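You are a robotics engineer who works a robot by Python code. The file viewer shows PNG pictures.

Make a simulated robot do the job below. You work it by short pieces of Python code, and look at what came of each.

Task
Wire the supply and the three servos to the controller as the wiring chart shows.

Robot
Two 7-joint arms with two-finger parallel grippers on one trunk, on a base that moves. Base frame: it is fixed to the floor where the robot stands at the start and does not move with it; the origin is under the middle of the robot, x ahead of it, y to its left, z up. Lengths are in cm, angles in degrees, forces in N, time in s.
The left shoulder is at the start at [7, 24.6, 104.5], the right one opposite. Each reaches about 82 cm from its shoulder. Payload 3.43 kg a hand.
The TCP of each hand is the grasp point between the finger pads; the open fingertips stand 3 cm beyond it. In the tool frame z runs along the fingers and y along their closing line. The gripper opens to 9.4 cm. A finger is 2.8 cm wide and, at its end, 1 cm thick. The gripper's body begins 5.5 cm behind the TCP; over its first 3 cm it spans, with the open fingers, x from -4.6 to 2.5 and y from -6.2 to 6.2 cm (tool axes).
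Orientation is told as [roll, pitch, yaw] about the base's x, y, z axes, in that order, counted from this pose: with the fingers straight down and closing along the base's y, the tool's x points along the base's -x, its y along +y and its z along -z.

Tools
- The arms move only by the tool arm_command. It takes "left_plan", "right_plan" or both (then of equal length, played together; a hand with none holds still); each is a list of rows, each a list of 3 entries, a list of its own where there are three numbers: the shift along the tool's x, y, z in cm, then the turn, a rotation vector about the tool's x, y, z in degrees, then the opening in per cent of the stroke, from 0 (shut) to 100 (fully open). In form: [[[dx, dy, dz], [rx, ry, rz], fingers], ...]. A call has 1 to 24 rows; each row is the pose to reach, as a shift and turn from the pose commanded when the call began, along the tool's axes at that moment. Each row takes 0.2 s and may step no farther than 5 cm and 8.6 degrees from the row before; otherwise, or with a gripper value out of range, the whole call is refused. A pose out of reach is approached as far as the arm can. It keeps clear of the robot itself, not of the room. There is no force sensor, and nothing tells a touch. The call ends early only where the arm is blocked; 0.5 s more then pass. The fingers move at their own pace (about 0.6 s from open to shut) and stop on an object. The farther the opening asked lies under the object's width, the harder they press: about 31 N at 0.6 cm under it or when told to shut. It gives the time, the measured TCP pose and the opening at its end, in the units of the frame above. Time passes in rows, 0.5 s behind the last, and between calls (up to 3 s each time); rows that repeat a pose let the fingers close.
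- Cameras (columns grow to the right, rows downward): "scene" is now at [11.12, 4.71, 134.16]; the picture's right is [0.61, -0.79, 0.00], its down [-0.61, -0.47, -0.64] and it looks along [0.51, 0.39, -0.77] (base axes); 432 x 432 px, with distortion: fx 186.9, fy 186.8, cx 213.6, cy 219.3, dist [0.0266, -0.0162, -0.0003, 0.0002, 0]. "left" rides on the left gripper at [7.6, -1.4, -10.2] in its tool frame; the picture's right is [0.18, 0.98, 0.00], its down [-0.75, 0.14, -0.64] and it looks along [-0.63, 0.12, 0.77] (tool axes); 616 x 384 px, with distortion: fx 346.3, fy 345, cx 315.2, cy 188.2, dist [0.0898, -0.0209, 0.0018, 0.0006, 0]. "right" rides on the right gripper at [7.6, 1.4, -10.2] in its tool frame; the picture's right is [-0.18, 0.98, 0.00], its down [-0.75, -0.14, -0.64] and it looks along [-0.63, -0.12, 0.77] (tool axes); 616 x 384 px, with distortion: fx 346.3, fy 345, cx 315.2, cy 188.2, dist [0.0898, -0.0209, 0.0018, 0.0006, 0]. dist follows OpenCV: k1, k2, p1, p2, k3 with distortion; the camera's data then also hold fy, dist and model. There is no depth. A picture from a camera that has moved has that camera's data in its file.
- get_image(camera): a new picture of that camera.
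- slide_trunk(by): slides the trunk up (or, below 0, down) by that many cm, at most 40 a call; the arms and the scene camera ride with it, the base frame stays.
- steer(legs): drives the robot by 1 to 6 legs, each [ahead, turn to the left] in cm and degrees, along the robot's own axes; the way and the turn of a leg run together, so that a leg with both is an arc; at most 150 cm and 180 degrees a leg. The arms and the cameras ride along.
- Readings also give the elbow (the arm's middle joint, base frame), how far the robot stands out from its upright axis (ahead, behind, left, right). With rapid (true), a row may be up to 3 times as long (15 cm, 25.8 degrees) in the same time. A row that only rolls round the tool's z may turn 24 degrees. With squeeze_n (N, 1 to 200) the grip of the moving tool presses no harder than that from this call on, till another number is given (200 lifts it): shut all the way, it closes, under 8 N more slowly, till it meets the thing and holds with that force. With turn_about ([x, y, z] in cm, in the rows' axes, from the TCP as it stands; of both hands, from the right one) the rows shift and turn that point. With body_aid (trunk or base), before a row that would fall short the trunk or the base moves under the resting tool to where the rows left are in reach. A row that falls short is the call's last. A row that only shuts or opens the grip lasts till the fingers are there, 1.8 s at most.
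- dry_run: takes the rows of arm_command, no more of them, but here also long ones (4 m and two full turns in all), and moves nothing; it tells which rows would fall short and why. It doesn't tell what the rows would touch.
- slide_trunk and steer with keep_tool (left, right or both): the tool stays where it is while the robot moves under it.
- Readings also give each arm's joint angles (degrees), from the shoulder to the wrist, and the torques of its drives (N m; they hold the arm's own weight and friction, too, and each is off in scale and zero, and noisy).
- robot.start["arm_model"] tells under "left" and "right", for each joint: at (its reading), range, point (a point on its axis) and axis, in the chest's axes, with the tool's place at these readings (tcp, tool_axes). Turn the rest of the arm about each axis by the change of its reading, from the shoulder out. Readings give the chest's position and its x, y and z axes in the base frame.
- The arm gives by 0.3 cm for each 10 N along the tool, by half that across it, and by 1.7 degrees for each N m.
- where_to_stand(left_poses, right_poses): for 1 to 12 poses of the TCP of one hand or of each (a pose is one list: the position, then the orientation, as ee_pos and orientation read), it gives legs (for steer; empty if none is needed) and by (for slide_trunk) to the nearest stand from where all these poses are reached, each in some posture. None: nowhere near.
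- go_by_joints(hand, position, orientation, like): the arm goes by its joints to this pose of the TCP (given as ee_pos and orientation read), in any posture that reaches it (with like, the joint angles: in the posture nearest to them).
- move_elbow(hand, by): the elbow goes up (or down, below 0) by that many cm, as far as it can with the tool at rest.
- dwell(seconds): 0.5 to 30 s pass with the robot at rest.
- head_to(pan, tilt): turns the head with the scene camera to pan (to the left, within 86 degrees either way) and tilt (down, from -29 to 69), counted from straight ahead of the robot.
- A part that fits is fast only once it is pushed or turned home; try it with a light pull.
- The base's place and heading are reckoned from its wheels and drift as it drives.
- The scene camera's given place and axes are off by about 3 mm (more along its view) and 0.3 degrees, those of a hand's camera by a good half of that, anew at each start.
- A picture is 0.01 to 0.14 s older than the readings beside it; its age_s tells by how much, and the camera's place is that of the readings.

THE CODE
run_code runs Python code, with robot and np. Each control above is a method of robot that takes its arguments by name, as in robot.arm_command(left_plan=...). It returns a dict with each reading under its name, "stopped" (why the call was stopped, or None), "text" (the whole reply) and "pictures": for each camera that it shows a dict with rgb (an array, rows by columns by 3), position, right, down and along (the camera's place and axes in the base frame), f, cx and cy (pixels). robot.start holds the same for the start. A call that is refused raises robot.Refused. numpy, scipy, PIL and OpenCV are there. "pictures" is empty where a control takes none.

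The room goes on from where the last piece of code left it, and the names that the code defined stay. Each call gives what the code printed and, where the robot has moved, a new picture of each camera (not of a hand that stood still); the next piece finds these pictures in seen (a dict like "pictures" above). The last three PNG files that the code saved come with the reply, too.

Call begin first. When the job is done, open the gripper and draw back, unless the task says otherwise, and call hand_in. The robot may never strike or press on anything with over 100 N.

Request:
begin()

```text
The code runs in /workdir/runs/start0.
t: 0.0
left_ee_pos: [34.54, 47.44, 106.99]
left_orientation: [0.0, -0.1, 0.1]
left_finger_gap: 9.41
left_joint angles: [169.6, -10.4, -49.6, 107.9, 41.0, -87.7, -27.5]
left_joint torques: [7.52, -5.35, -1.83, -6.9, 0.0, -0.01, -0.15]
left_elbow: [14.14, 21.96, 132.38]
right_ee_pos: [35.44, 5.15, 108.78]
right_orientation: [0.0, 0.1, 0.1]
right_finger_gap: 9.39
right_joint angles: [147.6, 8.7, 71.5, 93.2, 114.9, 101.9, -140.1]
right_joint torques: [7.6, 4.58, 3.64, -5.95, 0.05, 0.01, -0.08]
right_elbow: [23.39, -26.24, 128.42]
trunk travel left (down, up): [-62.5, 21.5]
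robot x, y, heading: [0.47, -0.26, -0.2]
stands out: [41.5, 27.2, 53.7, 32.6]
chest position: [0.01, -0.0, 104.47]
chest axes: [[1.0, 0.0, -0.0001], [0.0, 1.0, -0.0001], [0.0001, 0.0001, 1.0]]
head pan, tilt: [37.6, 50.0]
at 0 s; pictures: scene, right, left
```

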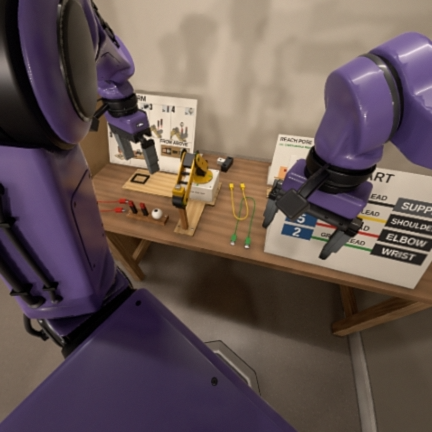

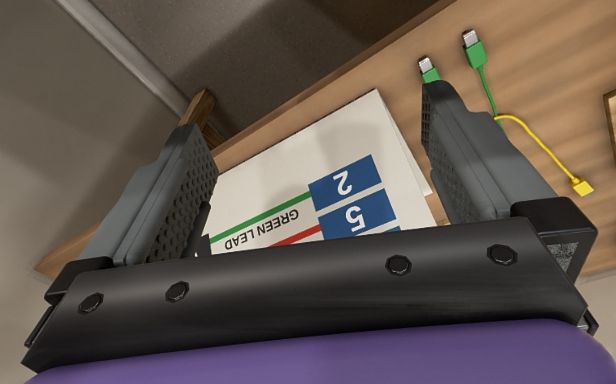

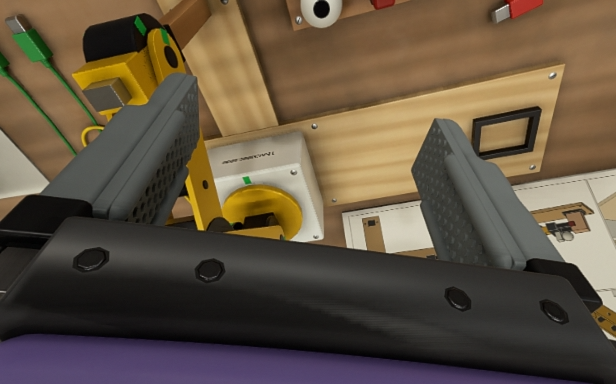

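```python
import cv2, json
from PIL import Image
print(robot.start.keys())
for k,v in robot.start.items():
    if k!='pictures': print(k, v)
for c,p in robot.start['pictures'].items():
    print(c,{k:v for k,v in p.items() if k!='rgb'})
im=Image.fromarray(robot.start['pictures']['scene']['rgb'])
im.crop((80,70,432,300)).resize((1408,920),Image.LANCZOS).save('s0.png')
```

```text
dict_keys(['stopped', 'text', 't', 'left_ee_pos', 'left_orientation', 'left_finger_gap', 'left_joint angles', 'left_joint torques', 'left_elbow', 'right_ee_pos', 'right_orientation', 'right_finger_gap', 'right_joint angles', 'right_joint torques', 'right_elbow', 'trunk travel left (down, up)', 'robot x, y, heading', 'stands out', 'chest position', 'chest axes', 'head pan, tilt', 'pictures', 'arm_model'])
stopped None
text t: 0.0
left_ee_pos: [34.54, 47.44, 106.99]
left_orientation: [0.0, -0.1, 0.1]
left_finger_gap: 9.41
left_joint angles: [169.6, -10.4, -49.6, 107.9, 41.0, -87.7, -27.5]
left_joint torques: [7.52, -5.35, -1.83, -6.9, 0.0, -0.01, -0.15]
left_elbow: [14.14, 21.96, 132.38]
right_ee_pos: [35.44, 5.15, 108.78]
right_orientation: [0.0, 0.1, 0.1]
right_finger_gap: 9.39
right_joint angles: [147.6, 8.7, 71.5, 93.2, 114.9, 101.9, -140.1]
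right_joint torques: [7.6, 4.58, 3.64, -5.95, 0.05, 0.01, -0.08]
right_elbow: [23.39, -26.24, 128.42]
trunk travel left (down, up): [-62.5, 21.5]
robot x, y, heading: [0.47, -0.26, -0.2]
stands out: [41.5, 27.2, 53.7, 32.6]
chest position: [0.01, -0.0, 104.47]
chest axes: [[1.0, 0.0, -0.0001], [0.0, 1.0, -0.0001], [0.0001, 0.0001, 1.0]]
head pan, tilt: [37.6, 50.0]
t 0.0
left_ee_pos [34.54, 47.44, 106.99]
left_orientation [0.0, -0.1, 0.1]
left_finger_gap 9.41
left_joint angles [169.6, -10.4, -49.6, 107.9, 41.0, -87.7, -27.5]
left_joint torques [7.52, -5.35, -1.83, -6.9, 0.0, -0.01, -0.15]
left_elbow [14.14, 21.96, 132.38]
right_ee_pos [35.44, 5.15, 108.78]
right_orientation [0.0, 0.1, 0.1]
right_finger_gap 9.39
right_joint angles [147.6, 8.7, 71.5, 93.2, 114.9, 101.9, -140.1]
right_joint torques [7.6, 4.58, 3.64, -5.95, 0.05, 0.01, -0.08]
right_elbow [23.39, -26.24, 128.42]
trunk travel left (down, up) [-62.5, 21.5]
robot x, y, heading [0.47, -0.26, -0.2]
stands out [41.5, 27.2, 53.7, 32.6]
chest position [0.01, -0.0, 104.47]
chest axes [[1.0, 0.0, -0.0001], [0.0, 1.0, -0.0001], [0.0001, 0.0001, 1.0]]
head pan, tilt [37.6, 50.0]
arm_model {'left': {'at': [169.6, -10.43, -49.59, 107.89, 40.97, -87.71, -27.52], 'range': [[-66.0, 170.0], [-23.0, 147.0], [-147.0, 147.0], [2.0, 144.0], [-164.0, 164.0], [-164.0, 164.0], [-172.0, 172.0]], 'point': [[6.99, 17.69, 0.01], [6.99, 24.61, 0.01], [8.53, 23.04, 8.41], [14.09, 21.59, 28.07], [21.36, 29.99, 27.83], [34.46, 47.46, 21.48], [34.47, 47.46, 15.98]], 'axis': [[0.0, -1.0, -0.0001], [-0.9836, 0.0, 0.1804], [-0.1775, 0.1811, -0.9673], [-0.7278, 0.6375, 0.2529], [-0.5759, -0.7683, 0.2794], [0.3992, -0.7683, 0.5003], [-0.0009, -0.0003, 1.0]], 'slides': [False, False, False, False, False, False, False], 'tcp': [34.48, 47.46, 2.48],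 'tool_axes': [[-1.0, 0.0006, -0.0009], [0.0006, 1.0, 0.0003], [0.0009, 0.0003, -1.0]]}, 'right': {'at': [147.6, 8.71, 71.53, 93.18, 114.87, 101.95, -140.08], 'range': [[-66.0, 170.0], [-23.0, 147.0], [-147.0, 147.0], [2.0, 144.0], [-164.0, 164.0], [-164.0, 164.0], [-172.0, 172.0]], 'point': [[6.99, -17.72, 0.01], [6.99, -24.64, 0.0], [11.59, -25.96, 7.25], [23.34, -26.25, 24.03], [28.33, -16.43, 25.48], [35.49, 5.05, 23.33], [35.49, 5.05, 17.83]], 'axis': [[0.0, -1.0, -0.0001], [0.8444, 0.0001, -0.5357], [0.5295, -0.1515, 0.8347], [-0.7753, 0.313, 0.5486], [0.3145, 0.9445, -0.0945], [-0.5554, 0.6644, -0.5001], [0.0002, 0.0004, -1.0]], 'slides': [False, False, False, False, False, False, False], 'tcp': [35.49, 5.06, 4.33], 'tool_axes': [[-1.0, 0.0002, -0.0002], [0.0002, 1.0, 0.0004], [0.0002, 0.0004, -1.0]]}}
scene {'position': array([ 11.12,   4.71, 134.16]), 'right': array([ 0.6099, -0.7924,  0.    ]), 'down': array([-0.6072, -0.4674, -0.6425]), 'along': array([ 0.5092,  0.3919, -0.7663]), 'f': 186.9, 'cx': 213.6, 'cy': 219.3, 'fy': 186.8, 'dist': array([ 0.0266, -0.0162, -0.0003,  0.0002,  0.    ]), 'model': 'radial', 'age_s': 0.04}
right {'position': array([ 27.79,   6.61, 119.12]), 'right': array([ 1.84e-01,  9.83e-01, -4.00e-04]), 'down': array([ 0.7535, -0.1408,  0.6423]), 'along': array([ 0.6312, -0.1185, -0.7665]), 'f': 346.3, 'cx': 315.2, 'cy': 188.2, 'fy': 345.0, 'dist': array([ 0.0898, -0.0209,  0.0018,  0.0006,  0.    ]), 'model': 'radial', 'age_s': 0.024}
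left {'position': array([ 26.78,  46.18, 117.3 ]), 'right': array([-1.841e-01,  9.829e-01,  2.000e-04]), 'down': array([0.7531, 0.1409, 0.6426]), 'along': array([ 0.6316,  0.1184, -0.7662]), 'f': 346.3, 'cx': 315.2, 'cy': 188.2, 'fy': 345.0, 'dist': array([ 0.0898, -0.0209,  0.0018,  0.0006,  0.    ]), 'model': 'radial', 'age_s': 0.045}
at 0 s; pictures: s0.png
```

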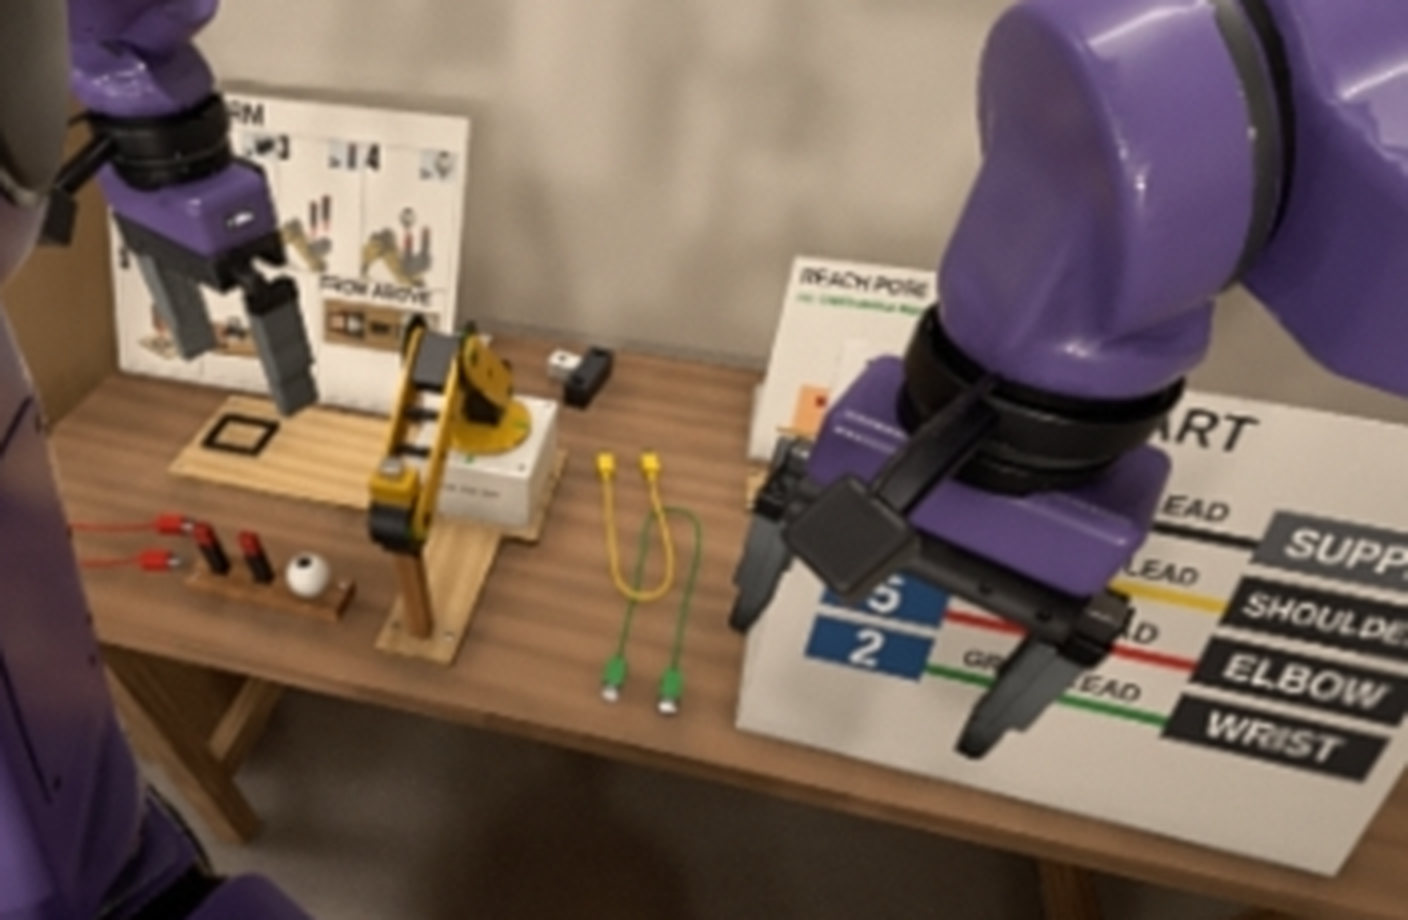

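```python
from scipy.spatial.transform import Rotation as Rot
R0=np.array([[-1,0,0],[0,1,0],[0,0,-1.]])
def ori2R(o): return Rot.from_euler('xyz',o,degrees=True).as_matrix()@R0
def R2ori(R): return Rot.from_matrix(R@R0.T).as_euler('xyz',degrees=True)
def Kd(p): return np.array([[p['f'],0,p['cx']],[0,p['fy'],p['cy']],[0,0,1.]]), np.array(p['dist'],float)
def ray(p,uv):
    K,d=Kd(p); n=cv2.undistortPointsIter(np.array([[uv]],float),K,d,None,None,(3,50,1e-9))[0,0]
    v=p['right']*n[0]+p['down']*n[1]+p['along']; return np.array(p['position']),v/np.linalg.norm(v)
def onz(p,uv,z):
    o,v=ray(p,uv); return o+v*(z-o[2])/v[2]
def proj(p,X):
    X=np.atleast_2d(X)-p['position']; C=np.stack([X@p['right'],X@p['down'],X@p['along']],1)
    K,d=Kd(p); return cv2.projectPoints(C,np.zeros(3),np.zeros(3),K,d)[0][:,0]
def tri(obs):
    A=np.zeros((3,3));b=np.zeros(3)
    for p,uv in obs:
        o,v=ray(p,uv);M=np.eye(3)-np.outer(v,v);A+=M;b+=M@o
    X=np.linalg.solve(A,b)
    return X,[np.round(proj(p,X)[0]-uv,1) for p,uv in obs]
def save(p,name,box=None,s=2):
    im=Image.fromarray(p['rgb'] if isinstance(p,dict) else p)
    if box: im=im.crop(box)
    im.resize((int(im.width*s),int(im.height*s)),Image.LANCZOS).save(name)
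def img(c): return robot.get_image(camera=c)['pictures'][c]
S=robot.start['pictures']
ims=[]
for pan,tilt in [(75,40),(0,40),(-40,40)]:
    r=robot.head_to(pan=pan,tilt=tilt)
    p=img('scene'); ims.append(p)
    save(p,f'h{pan}.png',s=2)
print(r.keys())
for z in (70,75,80):
    print(z,onz(S['scene'],(110,232),z),onz(S['scene'],(400,300),z))
print(tri([(S['scene'],(232.8,242.8)),(S['right'],(471,35))]))
print(tri([(S['scene'],(247,246.8)),(S['right'],(426,62))]))
```

```text
dict_keys(['stopped', 'text', 't', 'left_ee_pos', 'left_orientation', 'left_finger_gap', 'left_joint angles', 'left_joint torques', 'left_elbow', 'right_ee_pos', 'right_orientation', 'right_finger_gap', 'right_joint angles', 'right_joint torques', 'right_elbow', 'trunk travel left (down, up)', 'robot x, y, heading', 'stands out', 'chest position', 'chest axes', 'head pan, tilt', 'pictures'])
70 [21.59174298 67.8406829  70.        ] [ 63.58141305 -31.71022307  70.        ]
75 [20.77567822 62.92089776 75.        ] [ 59.49308597 -28.87198873  75.        ]
80 [19.95961346 58.00111262 80.        ] [ 55.40475889 -26.03375439  80.        ]
(array([41.68305603, 20.09885966, 81.75464854]), [array([0.3, 0.5]), array([2. , 0.3])])
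(array([43.83251518, 15.90230852, 80.87586285]), [array([0.1, 0.1]), array([ 0.6, -0. ])])
at 5 s; pictures: scene, h75.png, h0.png, h-40.png
```

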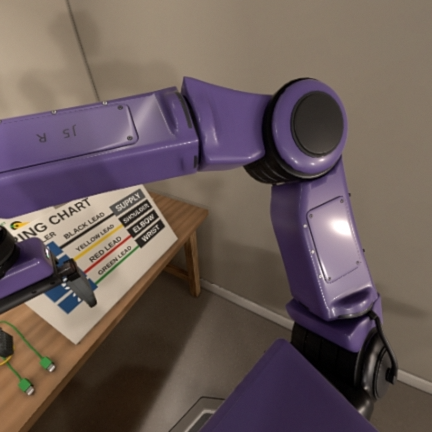

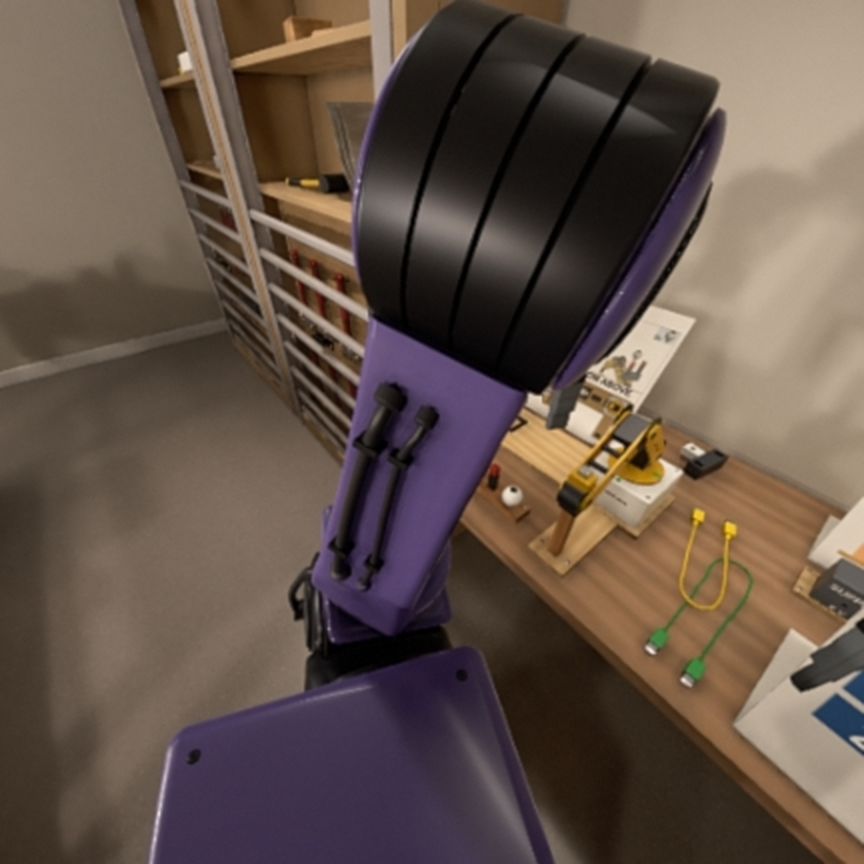

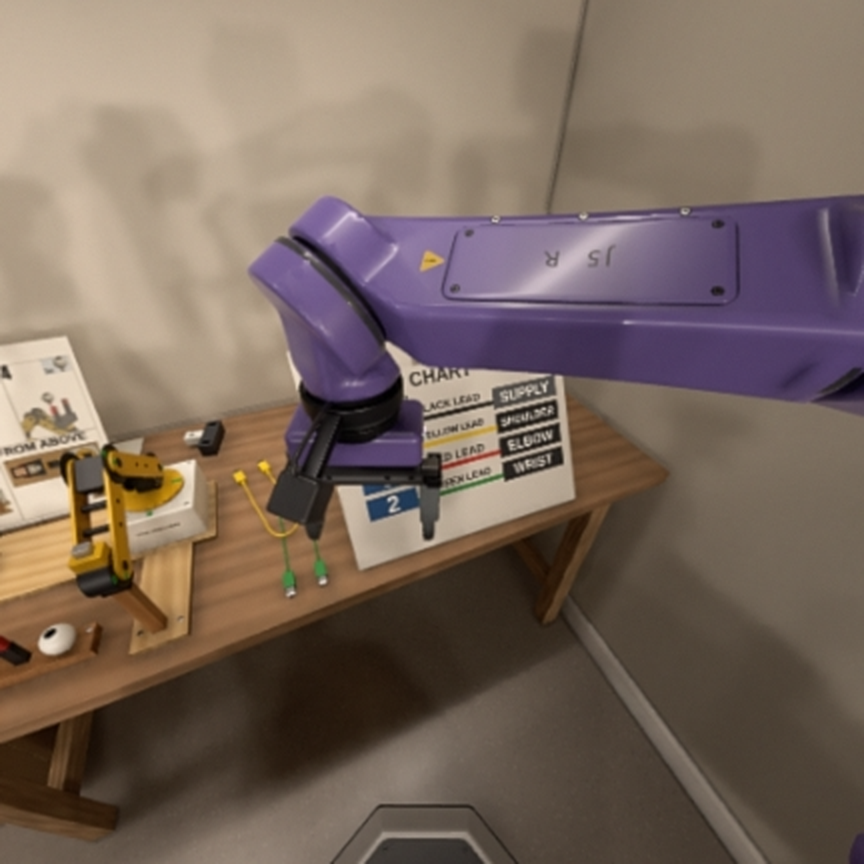

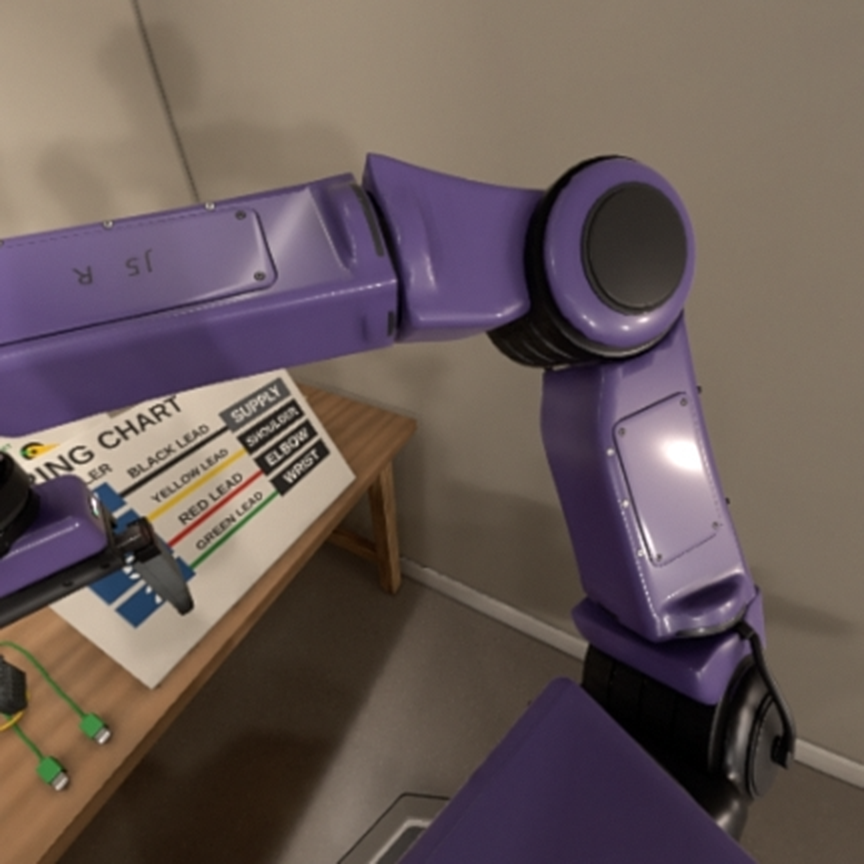

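```python
last={}
cmd={}
grip={'left':100,'right':100}
def upd(r,resync=()):
    last.update({k:v for k,v in r.items() if k not in('pictures','text')})
    for h in resync: cmd[h]=(np.array(r[h+'_ee_pos'],float),ori2R(r[h+'_orientation']))
    if r.get('stopped'): print('STOPPED:',r['stopped'])
    return r
def pose(h): return np.array(last[h+'_ee_pos'],float),ori2R(last[h+'_orientation'])
def show(h): print(h,last[h+'_ee_pos'],last[h+'_orientation'],'gap',last[h+'_finger_gap'],'q',last[h+'_joint angles'],'elb',last[h+'_elbow'])
def mkrows(h,wps,step=4.0,astep=7.5):
    p0,Rc=cmd[h]; rows=[]; pp,Rp=p0,Rc; poses=[]
    for (p,R,g) in wps:
        p=np.array(p,float); rv=Rot.from_matrix(Rp.T@R).as_rotvec()
        n=max(1,int(np.ceil(np.linalg.norm(p-pp)/step-1e-6)),int(np.ceil(np.degrees(np.linalg.norm(rv))/astep-1e-6)))
        for i in range(1,n+1):
            poses.append((pp+(p-pp)*i/n,Rp@Rot.from_rotvec(rv*i/n).as_matrix(),g))
        pp,Rp=p,R
    return poses
def torows(base,poses):
    p0,Rc=base
    return [[(Rc.T@(p-p0)).tolist(),np.degrees(Rot.from_matrix(Rc.T@R).as_rotvec()).tolist(),float(g)] for p,R,g in poses]
def path(h,wps,step=4.0,astep=7.5,**kw):
    poses=mkrows(h,wps,step,astep)
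    for i in range(0,len(poses),24):
        ch=poses[i:i+24]
        r=robot.arm_command(**{h+'_plan':torows(cmd[h],ch)},**kw)
        grip[h]=ch[-1][2]
        if r['stopped']:
            upd(r,[h]); print(r['text'][:600]); return r
        upd(r); cmd[h]=(ch[-1][0],ch[-1][1])
    e=pose(h)[0]-cmd[h][0]
    if np.linalg.norm(e)>0.5: print('pos err',e.round(2))
    return r
def move(h,p=None,R=None,g=None,d=None,**kw):
    if p is None: p=cmd[h][0]
    if d is not None: p=np.array(p)+d
    if R is None: R=cmd[h][1]
    if g is None: g=grip[h]
    return path(h,[(p,R,g)],**kw)
def dry(h,wps):
    poses=[(np.array(p,float),R,g) for p,R,g in wps]
    r=robot.dry_run(**{h+'_plan':torows(cmd[h],poses)}); return r['text']
r=upd(robot.slide_trunk(by=18),['left','right'])
r=upd(robot.head_to(pan=10,tilt=50),['left','right'])
print(r['text'])
save(img('scene'),'a.png',s=2.5)
```

```text
t: 8.9
left_ee_pos: [34.56, 47.41, 124.97]
left_orientation: [0.0, -0.1, 0.1]
left_finger_gap: 9.41
left_joint angles: [169.8, -10.4, -49.5, 107.7, 40.9, -88.1, -27.2]
left_joint torques: [7.64, -5.19, -1.72, -6.79, -0.02, 0.02, -0.11]
left_elbow: [13.96, 21.58, 150.3]
right_ee_pos: [35.44, 5.16, 126.74]
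right_orientation: [0.0, 0.1, 0.1]
right_finger_gap: 9.39
right_joint angles: [147.7, 8.7, 71.6, 93.0, 114.8, 102.3, -140.3]
right_joint torques: [7.68, 4.59, 3.75, -6.0, 0.02, 0.02, -0.06]
right_elbow: [23.23, -25.97, 146.38]
trunk travel left (down, up): [-80.5, 3.5]
robot x, y, heading: [0.47, -0.26, -0.2]
stands out: [41.5, 27.2, 53.7, 32.6]
chest position: [-0.07, 0.15, 122.36]
chest axes: [[1.0, 0.0, -0.0001], [0.0, 1.0, -0.0001], [0.0001, 0.0001, 1.0]]
head pan, tilt: [10.1, 50.1]
at 9 s; pictures: scene, right, left, a.png
```

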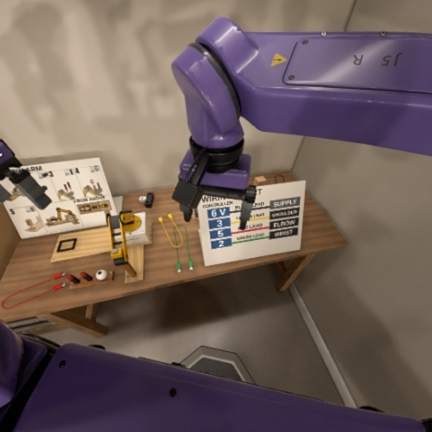

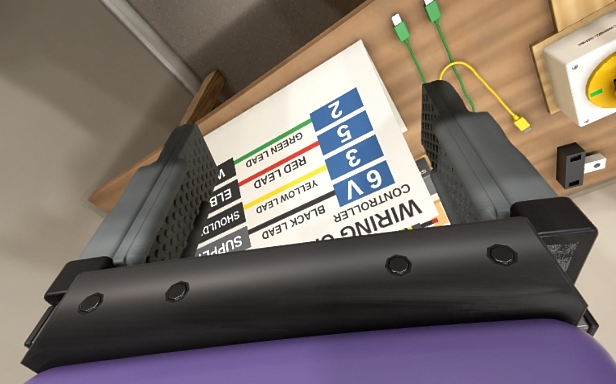

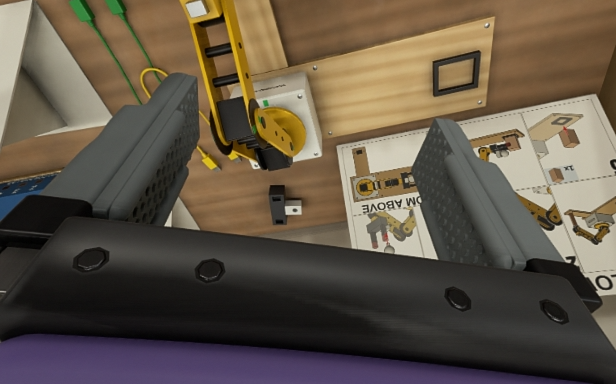

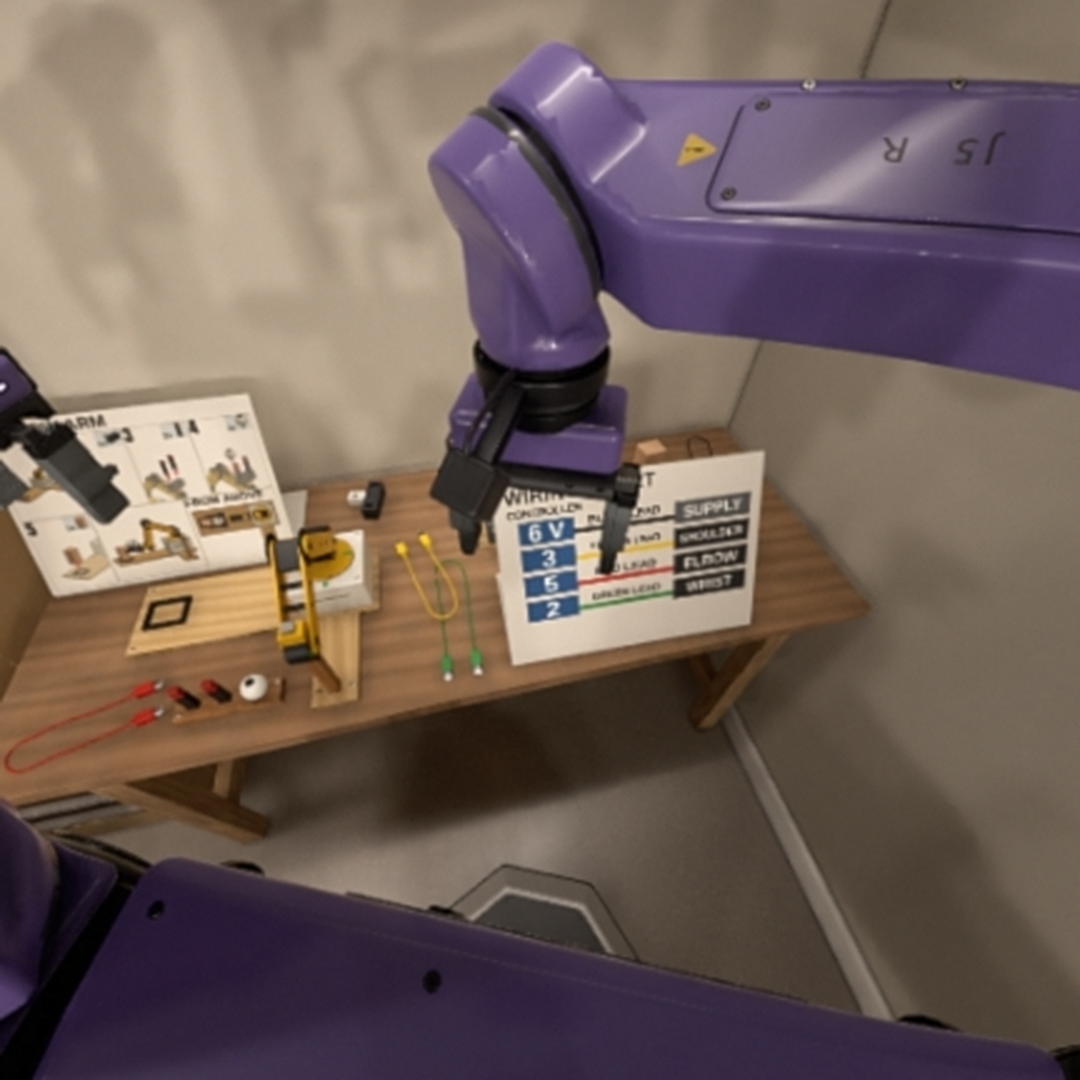

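```python
def Ryp(yaw,pitch=0,roll=0): return ori2R([roll,pitch,yaw])
print(dry('right',[([52,-5,127],Ryp(23,22),100)]))
r=move('right',[52,-5,127],Ryp(23,22)); show('right')
p1=img('right'); save(np.rot90(p1['rgb'],2).copy(),'a.png',s=2.2)
```

```text
right hand would fall short: row 1 (row 1: joint 7 at its end (1 is at the shoulder); short by 10.3 cm and 17.0 degrees; another posture of the arm reaches the last pose; with body_aid the robot looks for a place from which the rows are in reach)
pos err [-8.67  5.21 -0.21]
right [43.33, 0.21, 126.79] [-1.2, 10.4, 10.5] gap 9.39 q [131.1, 10.6, 75.4, 76.7, 92.9, 127.1, -172.2] elb [29.37, -26.92, 140.88]
at 10 s; pictures: scene, right, a.png
```

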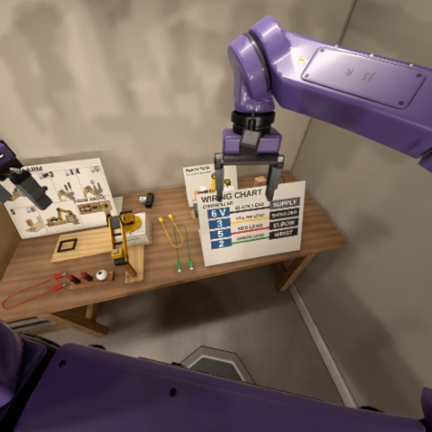

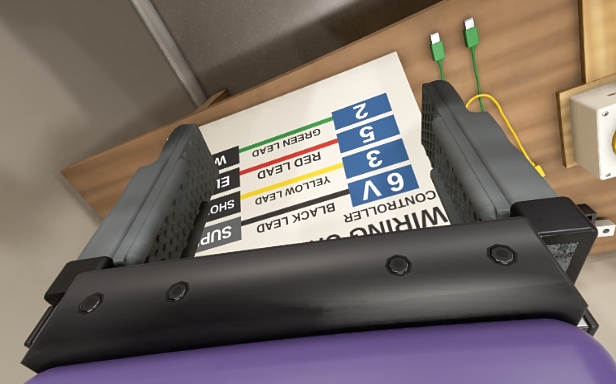

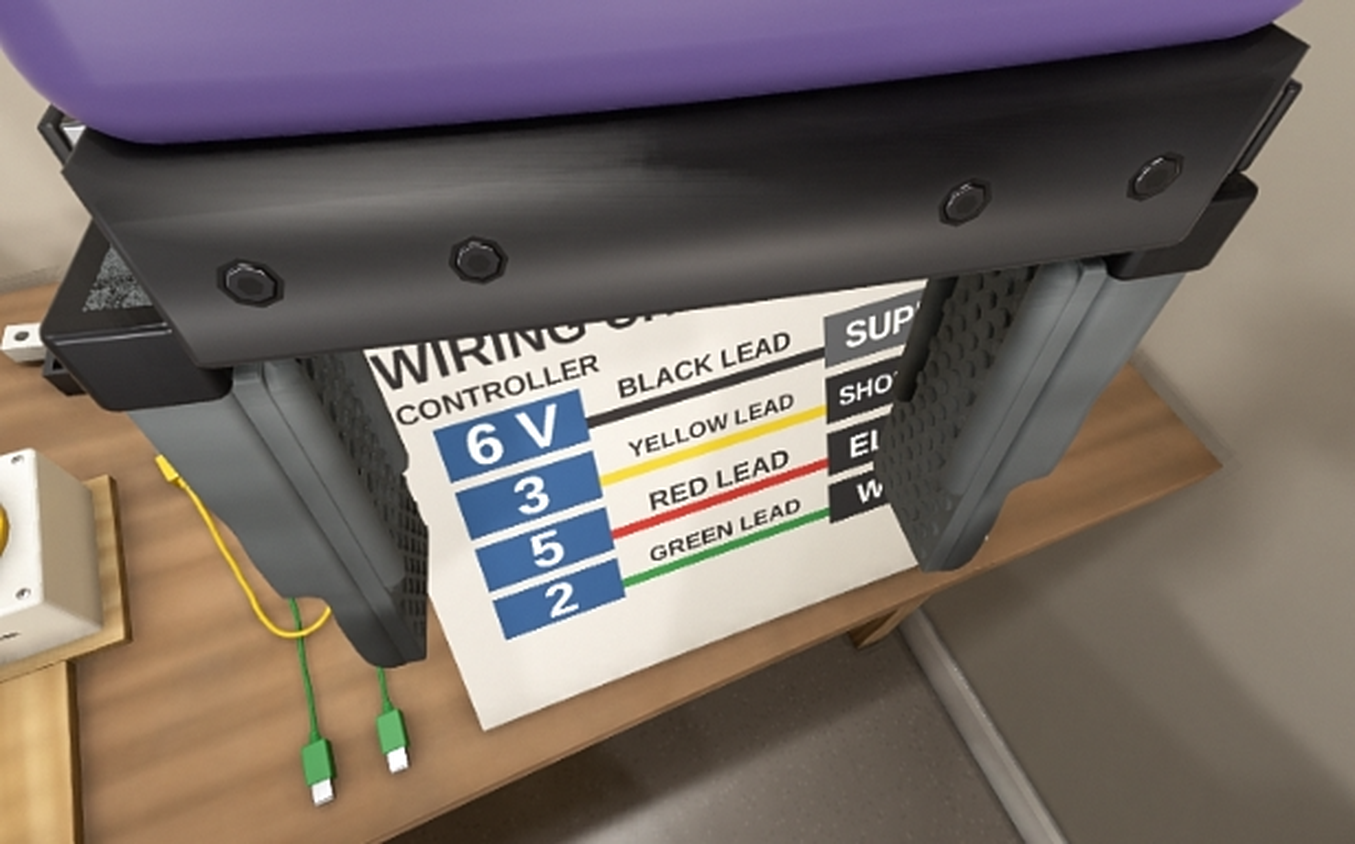

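```python
upd(r,['right'])
AM=robot.start['arm_model']
def fk(h,q,full=False):
    m=AM[h]; Rt=np.eye(3); t=np.zeros(3); pts=[];axs=[]
    for i in range(7):
        a=np.array(m['axis'][i]);a=a/np.linalg.norm(a);p=np.array(m['point'][i])
        pts.append(Rt@p+t); axs.append(Rt@a)
        Ri=Rot.from_rotvec(a*np.radians(q[i]-m['at'][i])).as_matrix()
        t=t+Rt@(p-Ri@p); Rt=Rt@Ri
    P=Rt@np.array(m['tcp'])+t; R=Rt@np.array(m['tool_axes']).T
    return (P,R,np.array(pts),np.array(axs)) if full else (P,R)
def chest(): return np.array(last['chest position']),np.array(last['chest axes']).T
c,Rc=chest(); P,R=fk('right',last['right_joint angles']); print(c+Rc@P,R2ori(Rc@R))
def ik(h,P,R,q0,ch=None,it=60,pull=None):
    c,Rc=ch or chest(); Pl=Rc.T@(np.array(P)-c); Rl=Rc.T@R
    rg=np.array(AM[h]['range']); q=np.array(q0,float)
    for k in range(it):
        p,r_,pts,axs=fk(h,q,True)
        e=np.r_[Pl-p,20*Rot.from_matrix(Rl@r_.T).as_rotvec()]
        if np.linalg.norm(e)<0.02: break
        J=np.r_[np.cross(axs,p-pts).T,20*axs.T]
        dq=np.degrees(J.T@np.linalg.solve(J@J.T+1.0*np.eye(6),e))
        dq*=min(1,20/np.abs(dq).max()); q=np.clip(q+dq,rg[:,0]+1,rg[:,1]-1)
    return q,np.linalg.norm(e)
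def iks(h,P,R,ch=None,n=30,seed=0):
    rg=np.array(AM[h]['range']); rs=np.random.RandomState(seed); out=[]
    c,Rc=ch or chest()
    for i in range(n):
        q,e=ik(h,P,R,rs.uniform(rg[:,0],rg[:,1]),ch)
        if e<0.1:
            out.append((round(float(np.minimum(q-rg[:,0],rg[:,1]-q).min()),0),q.round(0),(c+Rc@fk(h,q,True)[2][3]).round(0)))
    return sorted(out,key=lambda x:-x[0])
for s in iks('right',[52,-5,127],Ryp(23,10)): print(s)
p2=img('scene'); save(p2,'a.png',(130,140,370,310),5)
print(tri([(S['scene'],(264,251)),(p1,(616-1-484/2.2,384-1-728/2.2))]))
print(tri([(S['scene'],(264,251)),(p2,(205,265.5)),(p1,(616-1-484/2.2,384-1-728/2.2))]))
```

```text
[ 43.29217474   0.332827   126.8180301 ] [-1.07754413 10.4017118  10.40825108]
(28.0, array([ 133.,    5.,   58.,   59.,    9., -130.,   67.]), array([ 29., -25., 141.]))
(25.0, array([ 137.,    2.,   49.,   59.,   15., -126.,   60.]), array([ 28., -23., 142.]))
(22.0, array([140.,  -0.,  43.,  59., 113., 124., 150.]), array([ 27., -22., 143.]))
(1.0, array([ 150.,  -22.,    5.,   59.,   56., -121.,   34.]), array([ 23., -13., 144.]))
(array([46.33706229, 10.57188621, 80.04133546]), [array([0.7, 0.6]), array([2. , 0.3])])
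(array([46.37475771, 10.72122591, 80.21567665]), [array([0.5, 0. ]), array([0.7, 0.6]), array([3.1, 0.7])])
at 10 s; pictures: a.png
```

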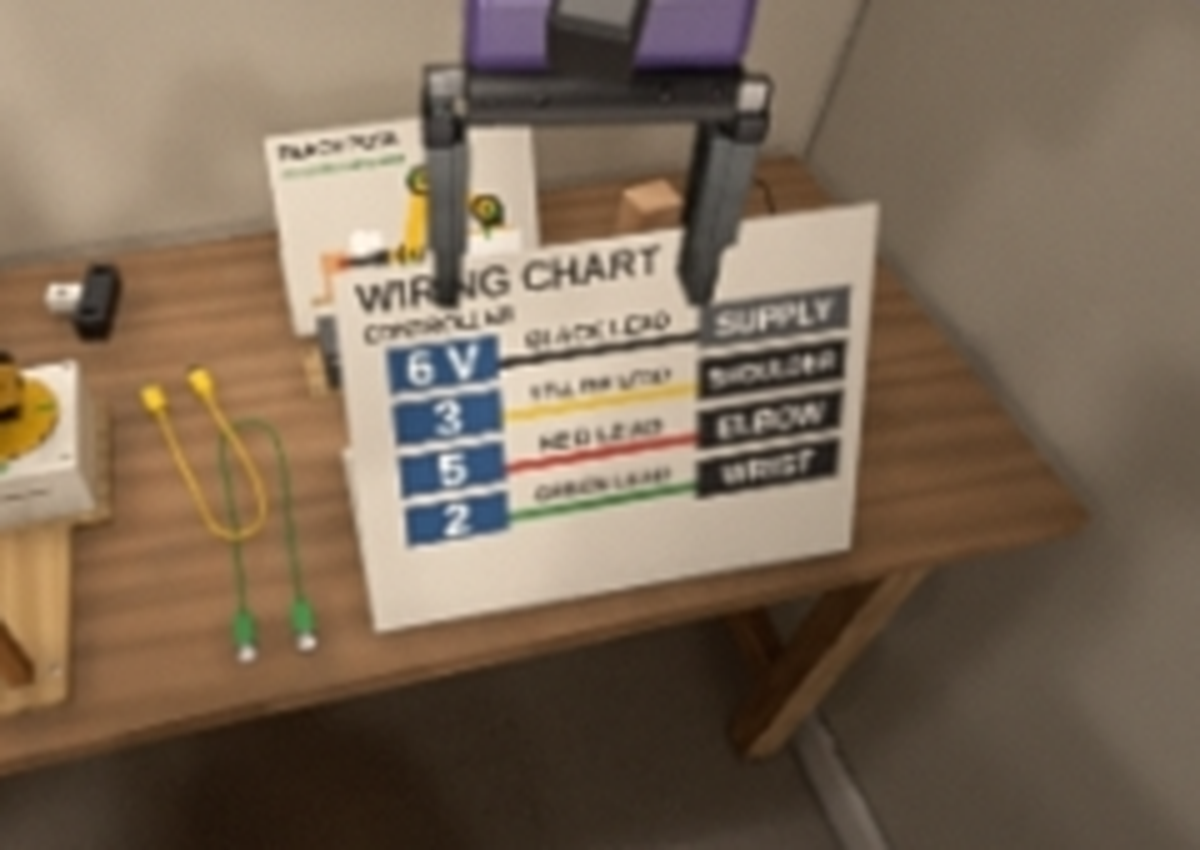

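```python
print('top right',tri([(p2,(305.2,180.6)),(ims[2],(143,184.5))]))
print('bot right',tri([(p2,(300,249.4)),(ims[2],(178,239.5))]))
print('table fr',tri([(p2,(130+1087/5,140+517/5)),(ims[2],(208,210))]))
print('table br',onz(p2,(130+795/5,140+157/5),80))
print('table back',onz(p2,(130+5/5,140+265/5),80))
print('table front',onz(p2,(130+5/5,140+757/5),80),onz(p2,(130+1087/5,140+517/5),80))
print('reach pose TL',tri([(p2,(130+265/5,140+138/5)),(S['scene'],(80+796/4,70+256/4))]))
print('base front',onz(p2,(504/2.5,864/2.5),20),onz(p2,(590/2.5,882/2.5),20))
print('base front',tri([(p2,(504/2.5,864/2.5)),(ims[1],(380/2,805/2))]),tri([(p2,(590/2.5,882/2.5)),(ims[1],(470/2,805/2))]))
print('leg foot',onz(p2,(130+760/5,140+757/5),0), onz(p2,(265/2.5,840/2.5),0))
```

```text
top right (array([106.07326109, -34.70145079,  84.11007402]), [array([-0.6,  0.1]), array([ 0.4, -0.3])])
bot right (array([ 61.69907483, -28.64752289,  79.96026092]), [array([-0.,  0.]), array([ 0., -0.])])
table fr (array([ 66.7556715 , -48.31784028,  82.46834409]), [array([0.4, 0.1]), array([-0.3,  0.2])])
table br [119.7237221  -28.34186835  80.        ]
table back [83.00327076 61.5644357  80.        ]
table front [31.47884014 36.51963099 80.        ] [ 68.68413506 -49.89078952  80.        ]
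reach pose TL (array([87.55106373, 29.99105721, 97.71497141]), [array([0.2, 0. ]), array([-0.2, -0.1])])
base front [25.22756005 10.75334637 20.        ] [25.3561436  -9.41770153 20.        ]
base front (array([26.81231267, 11.8692005 ,  4.023355  ]), [array([ 0. , -0.1]), array([-0. ,  0.1])]) (array([ 28.2690282 , -11.88969842, -10.01487006]), [array([ 0., -0.]), array([-0., -0.])])
leg foot [ 73.60653562 -43.29723253   0.        ] [21.09210398 78.54685581  0.        ]
at 10 s; pictures: none, as the robot has not moved
```

```python
r=upd(robot.steer(legs=[[0,23.4],[10,0]]),['left','right'])
print(r['text'])
r=upd(robot.go_by_joints(hand='right',position=[62,6,128],orientation=[0,12,23.3],like=[133,5,58,59,9,-130,67]),['left','right'])
show('right')
r=upd(robot.head_to(pan=0,tilt=55))
p3=img('right'); save(np.rot90(p3['rgb'],2).copy(),'a.png',s=2.2)
```

```text
t: 13.5
left_ee_pos: [22.91, 60.88, 124.82]
left_orientation: [0.0, -0.1, 22.5]
left_finger_gap: 9.41
left_joint angles: [169.7, -10.3, -49.5, 107.8, 40.9, -87.8, -27.3]
left_joint torques: [7.7, -5.36, -1.88, -6.52, 0.01, 0.09, -0.15]
left_elbow: [13.71, 29.37, 150.33]
right_ee_pos: [49.25, 20.72, 126.95]
right_orientation: [-1.1, 10.3, 33.0]
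right_finger_gap: 9.39
right_joint angles: [131.1, 10.6, 75.6, 76.6, 92.6, 127.4, -172.4]
right_joint torques: [10.38, 3.41, 5.08, -3.91, 0.1, 0.06, -0.03]
right_elbow: [46.87, -9.88, 141.12]
trunk travel left (down, up): [-80.5, 3.5]
robot x, y, heading: [9.01, 4.16, 22.4]
stands out: [52.2, 27.2, 53.7, 34.3]
chest position: [9.19, 3.84, 122.41]
chest axes: [[0.9236, 0.3832, 0.0009], [-0.3832, 0.9236, -0.0002], [-0.0009, -0.0002, 1.0]]
head pan, tilt: [10.1, 50.1]
right [62.15, 6.06, 128.05] [-0.1, 12.2, 23.3] gap 9.39 q [147.1, 22.5, 42.0, 76.8, 12.7, -124.7, 74.5] elb [44.27, -18.14, 144.29]
at 20 s; pictures: scene, right, left, a.png
```

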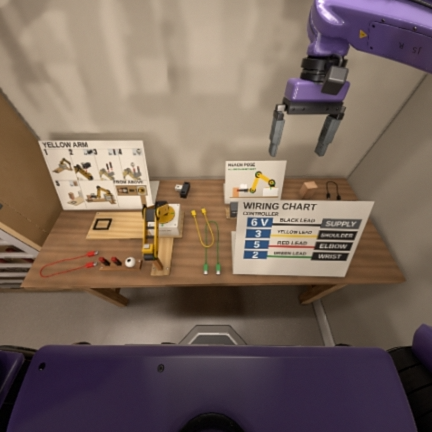

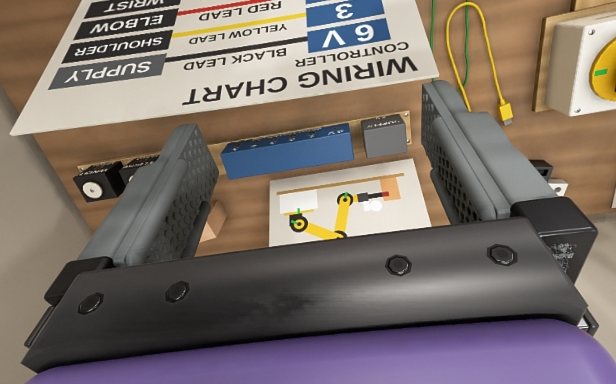

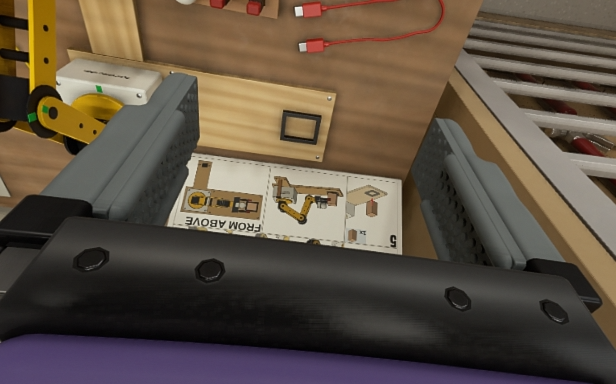

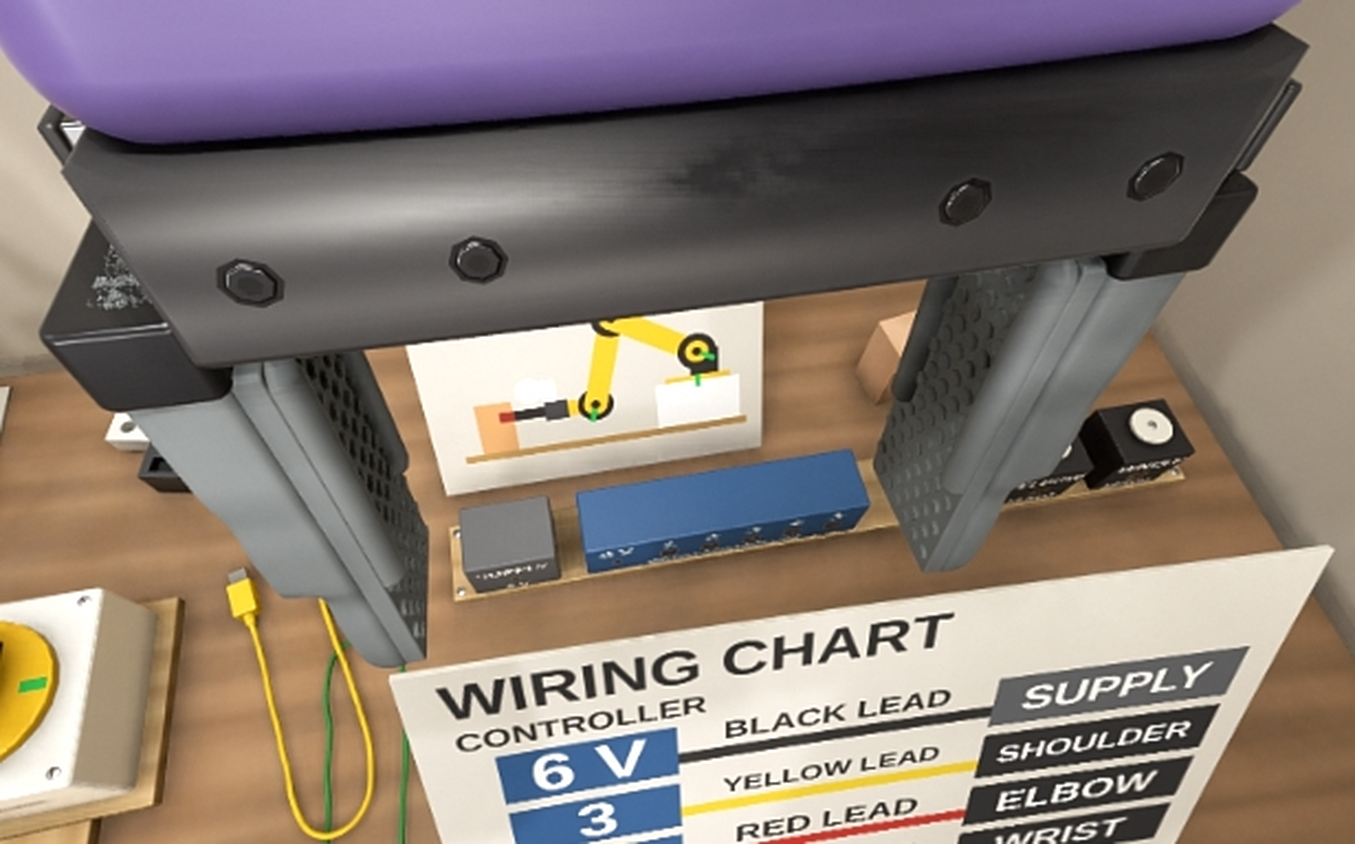

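```python
TH=23.3
W=Rot.from_euler('z',-TH,degrees=True).as_matrix()   # base -> table frame
def cv(p):
    if p.get('W'): return p
    q=dict(p); q['W']=True
    for k in('position','right','down','along'): q[k]=W@np.array(p[k])
    return q
def img(c): return cv(robot.get_image(camera=c)['pictures'][c])
def pose(h): return W@np.array(last[h+'_ee_pos'],float),W@ori2R(last[h+'_orientation'])
def upd(r,resync=()):
    last.update({k:v for k,v in r.items() if k not in('pictures','text')})
    for h in resync: cmd[h]=pose(h)
    if r.get('stopped'): print('STOPPED:',r['stopped'])
    return r
def chest(): return W@np.array(last['chest position']),W@np.array(last['chest axes']).T
def show(h):
    p,R=pose(h); print(h,p.round(2),R2ori(R).round(1),'gap',last[h+'_finger_gap'],'q',last[h+'_joint angles'],'elb',(W@last[h+'_elbow']).round(1))
def path(h,wps,step=4.0,astep=7.5,**kw):
    poses=mkrows(h,wps,step,astep)
    for i in range(0,len(poses),24):
        ch=poses[i:i+24]
        r=robot.arm_command(**{h+'_plan':torows(cmd[h],ch)},**kw)
        grip[h]=ch[-1][2]
        if r['stopped']:
            upd(r,[h]); print(r['text'][:600]); raise RuntimeError('stopped')
        upd(r); cmd[h]=(ch[-1][0],ch[-1][1])
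        e=pose(h)[0]-cmd[h][0]; ea=np.degrees(Rot.from_matrix(pose(h)[1]@cmd[h][1].T).magnitude())
        if np.linalg.norm(e)>1.2 or ea>4:
            print('pos err',e.round(2),ea); print(r['text']); cmd[h]=pose(h); raise RuntimeError('short')
    return r
def gbj(h,P,R,like=None):
    kw={} if like is None else {'like':[float(x) for x in like]}
    r=robot.go_by_joints(hand=h,position=(W.T@np.array(P,float)).tolist(),orientation=R2ori(W.T@R).tolist(),**kw)
    return upd(r,[h])
def saver(p,name,box=None,s=2.2):
    # hand picture turned upright
    save(np.rot90(p['rgb'],2).copy(),name,box,s)
def ur(x,y,s=2.2,box=(0,0)): return (615-((x+.5)/s-.5+box[0]),383-((y+.5)/s-.5+box[1]))
for h in('left','right'): cmd[h]=pose(h); show(h)
p1=cv(p1);p2=cv(p2);p3=cv(p3); p4=cv(seen['scene'])
print('chart TL',tri([(p3,ur(390,675)),(p4,(238,201.5)),(p2,(197.6,195.6))]))
print('chart TR',tri([(p3,ur(1333,546)),(p4,(374.5,201.5)),(p2,(305.2,180.6))]))
print('chart BL',onz(p4,(233,274),80),'BR',onz(p4,(345,277),80))
for n,uv in dict(bFL=(456,600),bBL=(451,528),bFR=(1184,480)).items(): print(n,onz(p3,ur(*uv),80.5))
print('reach',onz(p3,ur(447,494),80),onz(p3,ur(761,447),80))
```

```text
left [ 45.28  46.85 124.8 ] [ 0.   0.  -0.8] gap 9.41 q [169.7, -10.3, -49.5, 107.9, 40.8, -87.7, -27.4] elb [ 24.7  21.5 150.5]
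right [ 59.47 -18.98 128.05] [-0.1 12.2  0. ] gap 9.39 q [147.1, 22.5, 42.1, 76.8, 12.7, -124.7, 74.5] elb [ 33.5 -34.2 144.3]
chart TL (array([ 61.6806758 ,  -8.9784827 , 105.83608068]), [array([-1.3, -0.8]), array([ 1.2, -1.1]), array([-1.2,  0.9])])
chart TR (array([ 60.3870697 , -51.22389622, 106.15262829]), [array([-1.2,  0.1]), array([-0.1, -0.2]), array([-0.1,  0.3])])
chart BL [46.53055592 -8.08923761 80.        ] BR [ 44.97940838 -50.60525552  80.        ]
bFL [72.24310922 -7.2617367  80.5       ]
bBL [78.21206387 -7.18236096 80.5       ]
bFR [ 72.49540277 -68.31215535  80.5       ]
reach [81.48650829 -6.9322766  80.        ] [ 81.51304558 -33.97686159  80.        ]
at 20 s; pictures: none, as the robot has not moved
```

```python
wp=[([55,25,124],Ryp(-45,0),100),([62,8,120],Ryp(-85,0),100)]
print(dry('left',wp))
for s in iks('left',[62,8,120],Ryp(-85,0)): print(s)
```

```text
left hand would fall short: row 1, 2 (row 1: the arm would meet the robot's body; short by 15.5 cm and 28.0 degrees; another posture of the arm reaches the last pose; with body_aid the robot looks for a place from which the rows are in reach)
(47.0, array([ 123.,   25.,   72.,   85.,  -24., -111.,    7.]), array([ 41.,  34., 137.]))
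(44.0, array([ 126.,   25.,   69.,   85.,  -22., -108.,    4.]), array([ 40.,  34., 138.]))
(40.0, array([111.,  27.,  88.,  85.,  65., 124., 111.]), array([ 43.,  35., 132.]))
(39.0, array([ 131.,   23.,   63.,   85.,  -20., -104.,   -0.]), array([ 40.,  33., 139.]))
(35.0, array([135.,  20.,  56.,  85., 102., 100., 114.]), array([ 39.,  32., 141.]))
(32.0, array([138.,  19.,  52.,  85., -14., -97.,  -8.]), array([ 38.,  31., 142.]))
(27.0, array([102.,  27., 101.,  85.,  48., 137., 105.]), array([ 44.,  34., 129.]))
(26.0, array([ 101.,   26.,  103.,   85.,  -29., -138.,   29.]), array([ 44.,  34., 128.]))
(4.0, array([ 90.,  23., 117.,  85.,  17., 160.,  87.]), array([ 45.,  33., 124.]))
(1.0, array([159., -22.,   5.,  85.,  45., -86., -52.]), array([ 30.,  13., 146.]))
(1.0, array([  89.,   22.,  118.,   85.,  -20., -163.,   50.]), array([ 45.,  33., 124.]))
at 20 s; pictures: scene
```

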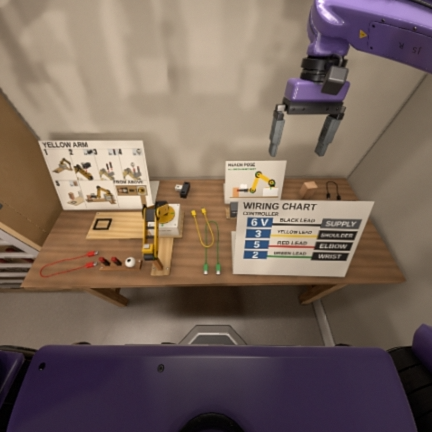

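```python
gbj('left',[62,12,122],Ryp(-85,0),like=[126,25,69,85,-22,-108,4]); show('left')
p5=img('left'); saver(p5,'a.png')
```

```text
left [ 61.89  12.02 122.03] [ -0.3   0.  -85.1] gap 9.41 q [131.6, 28.9, 64.0, 85.7, -18.6, -109.9, -0.4] elb [ 38.6  35.7 139.1]
at 23 s; pictures: scene, left, a.png
```

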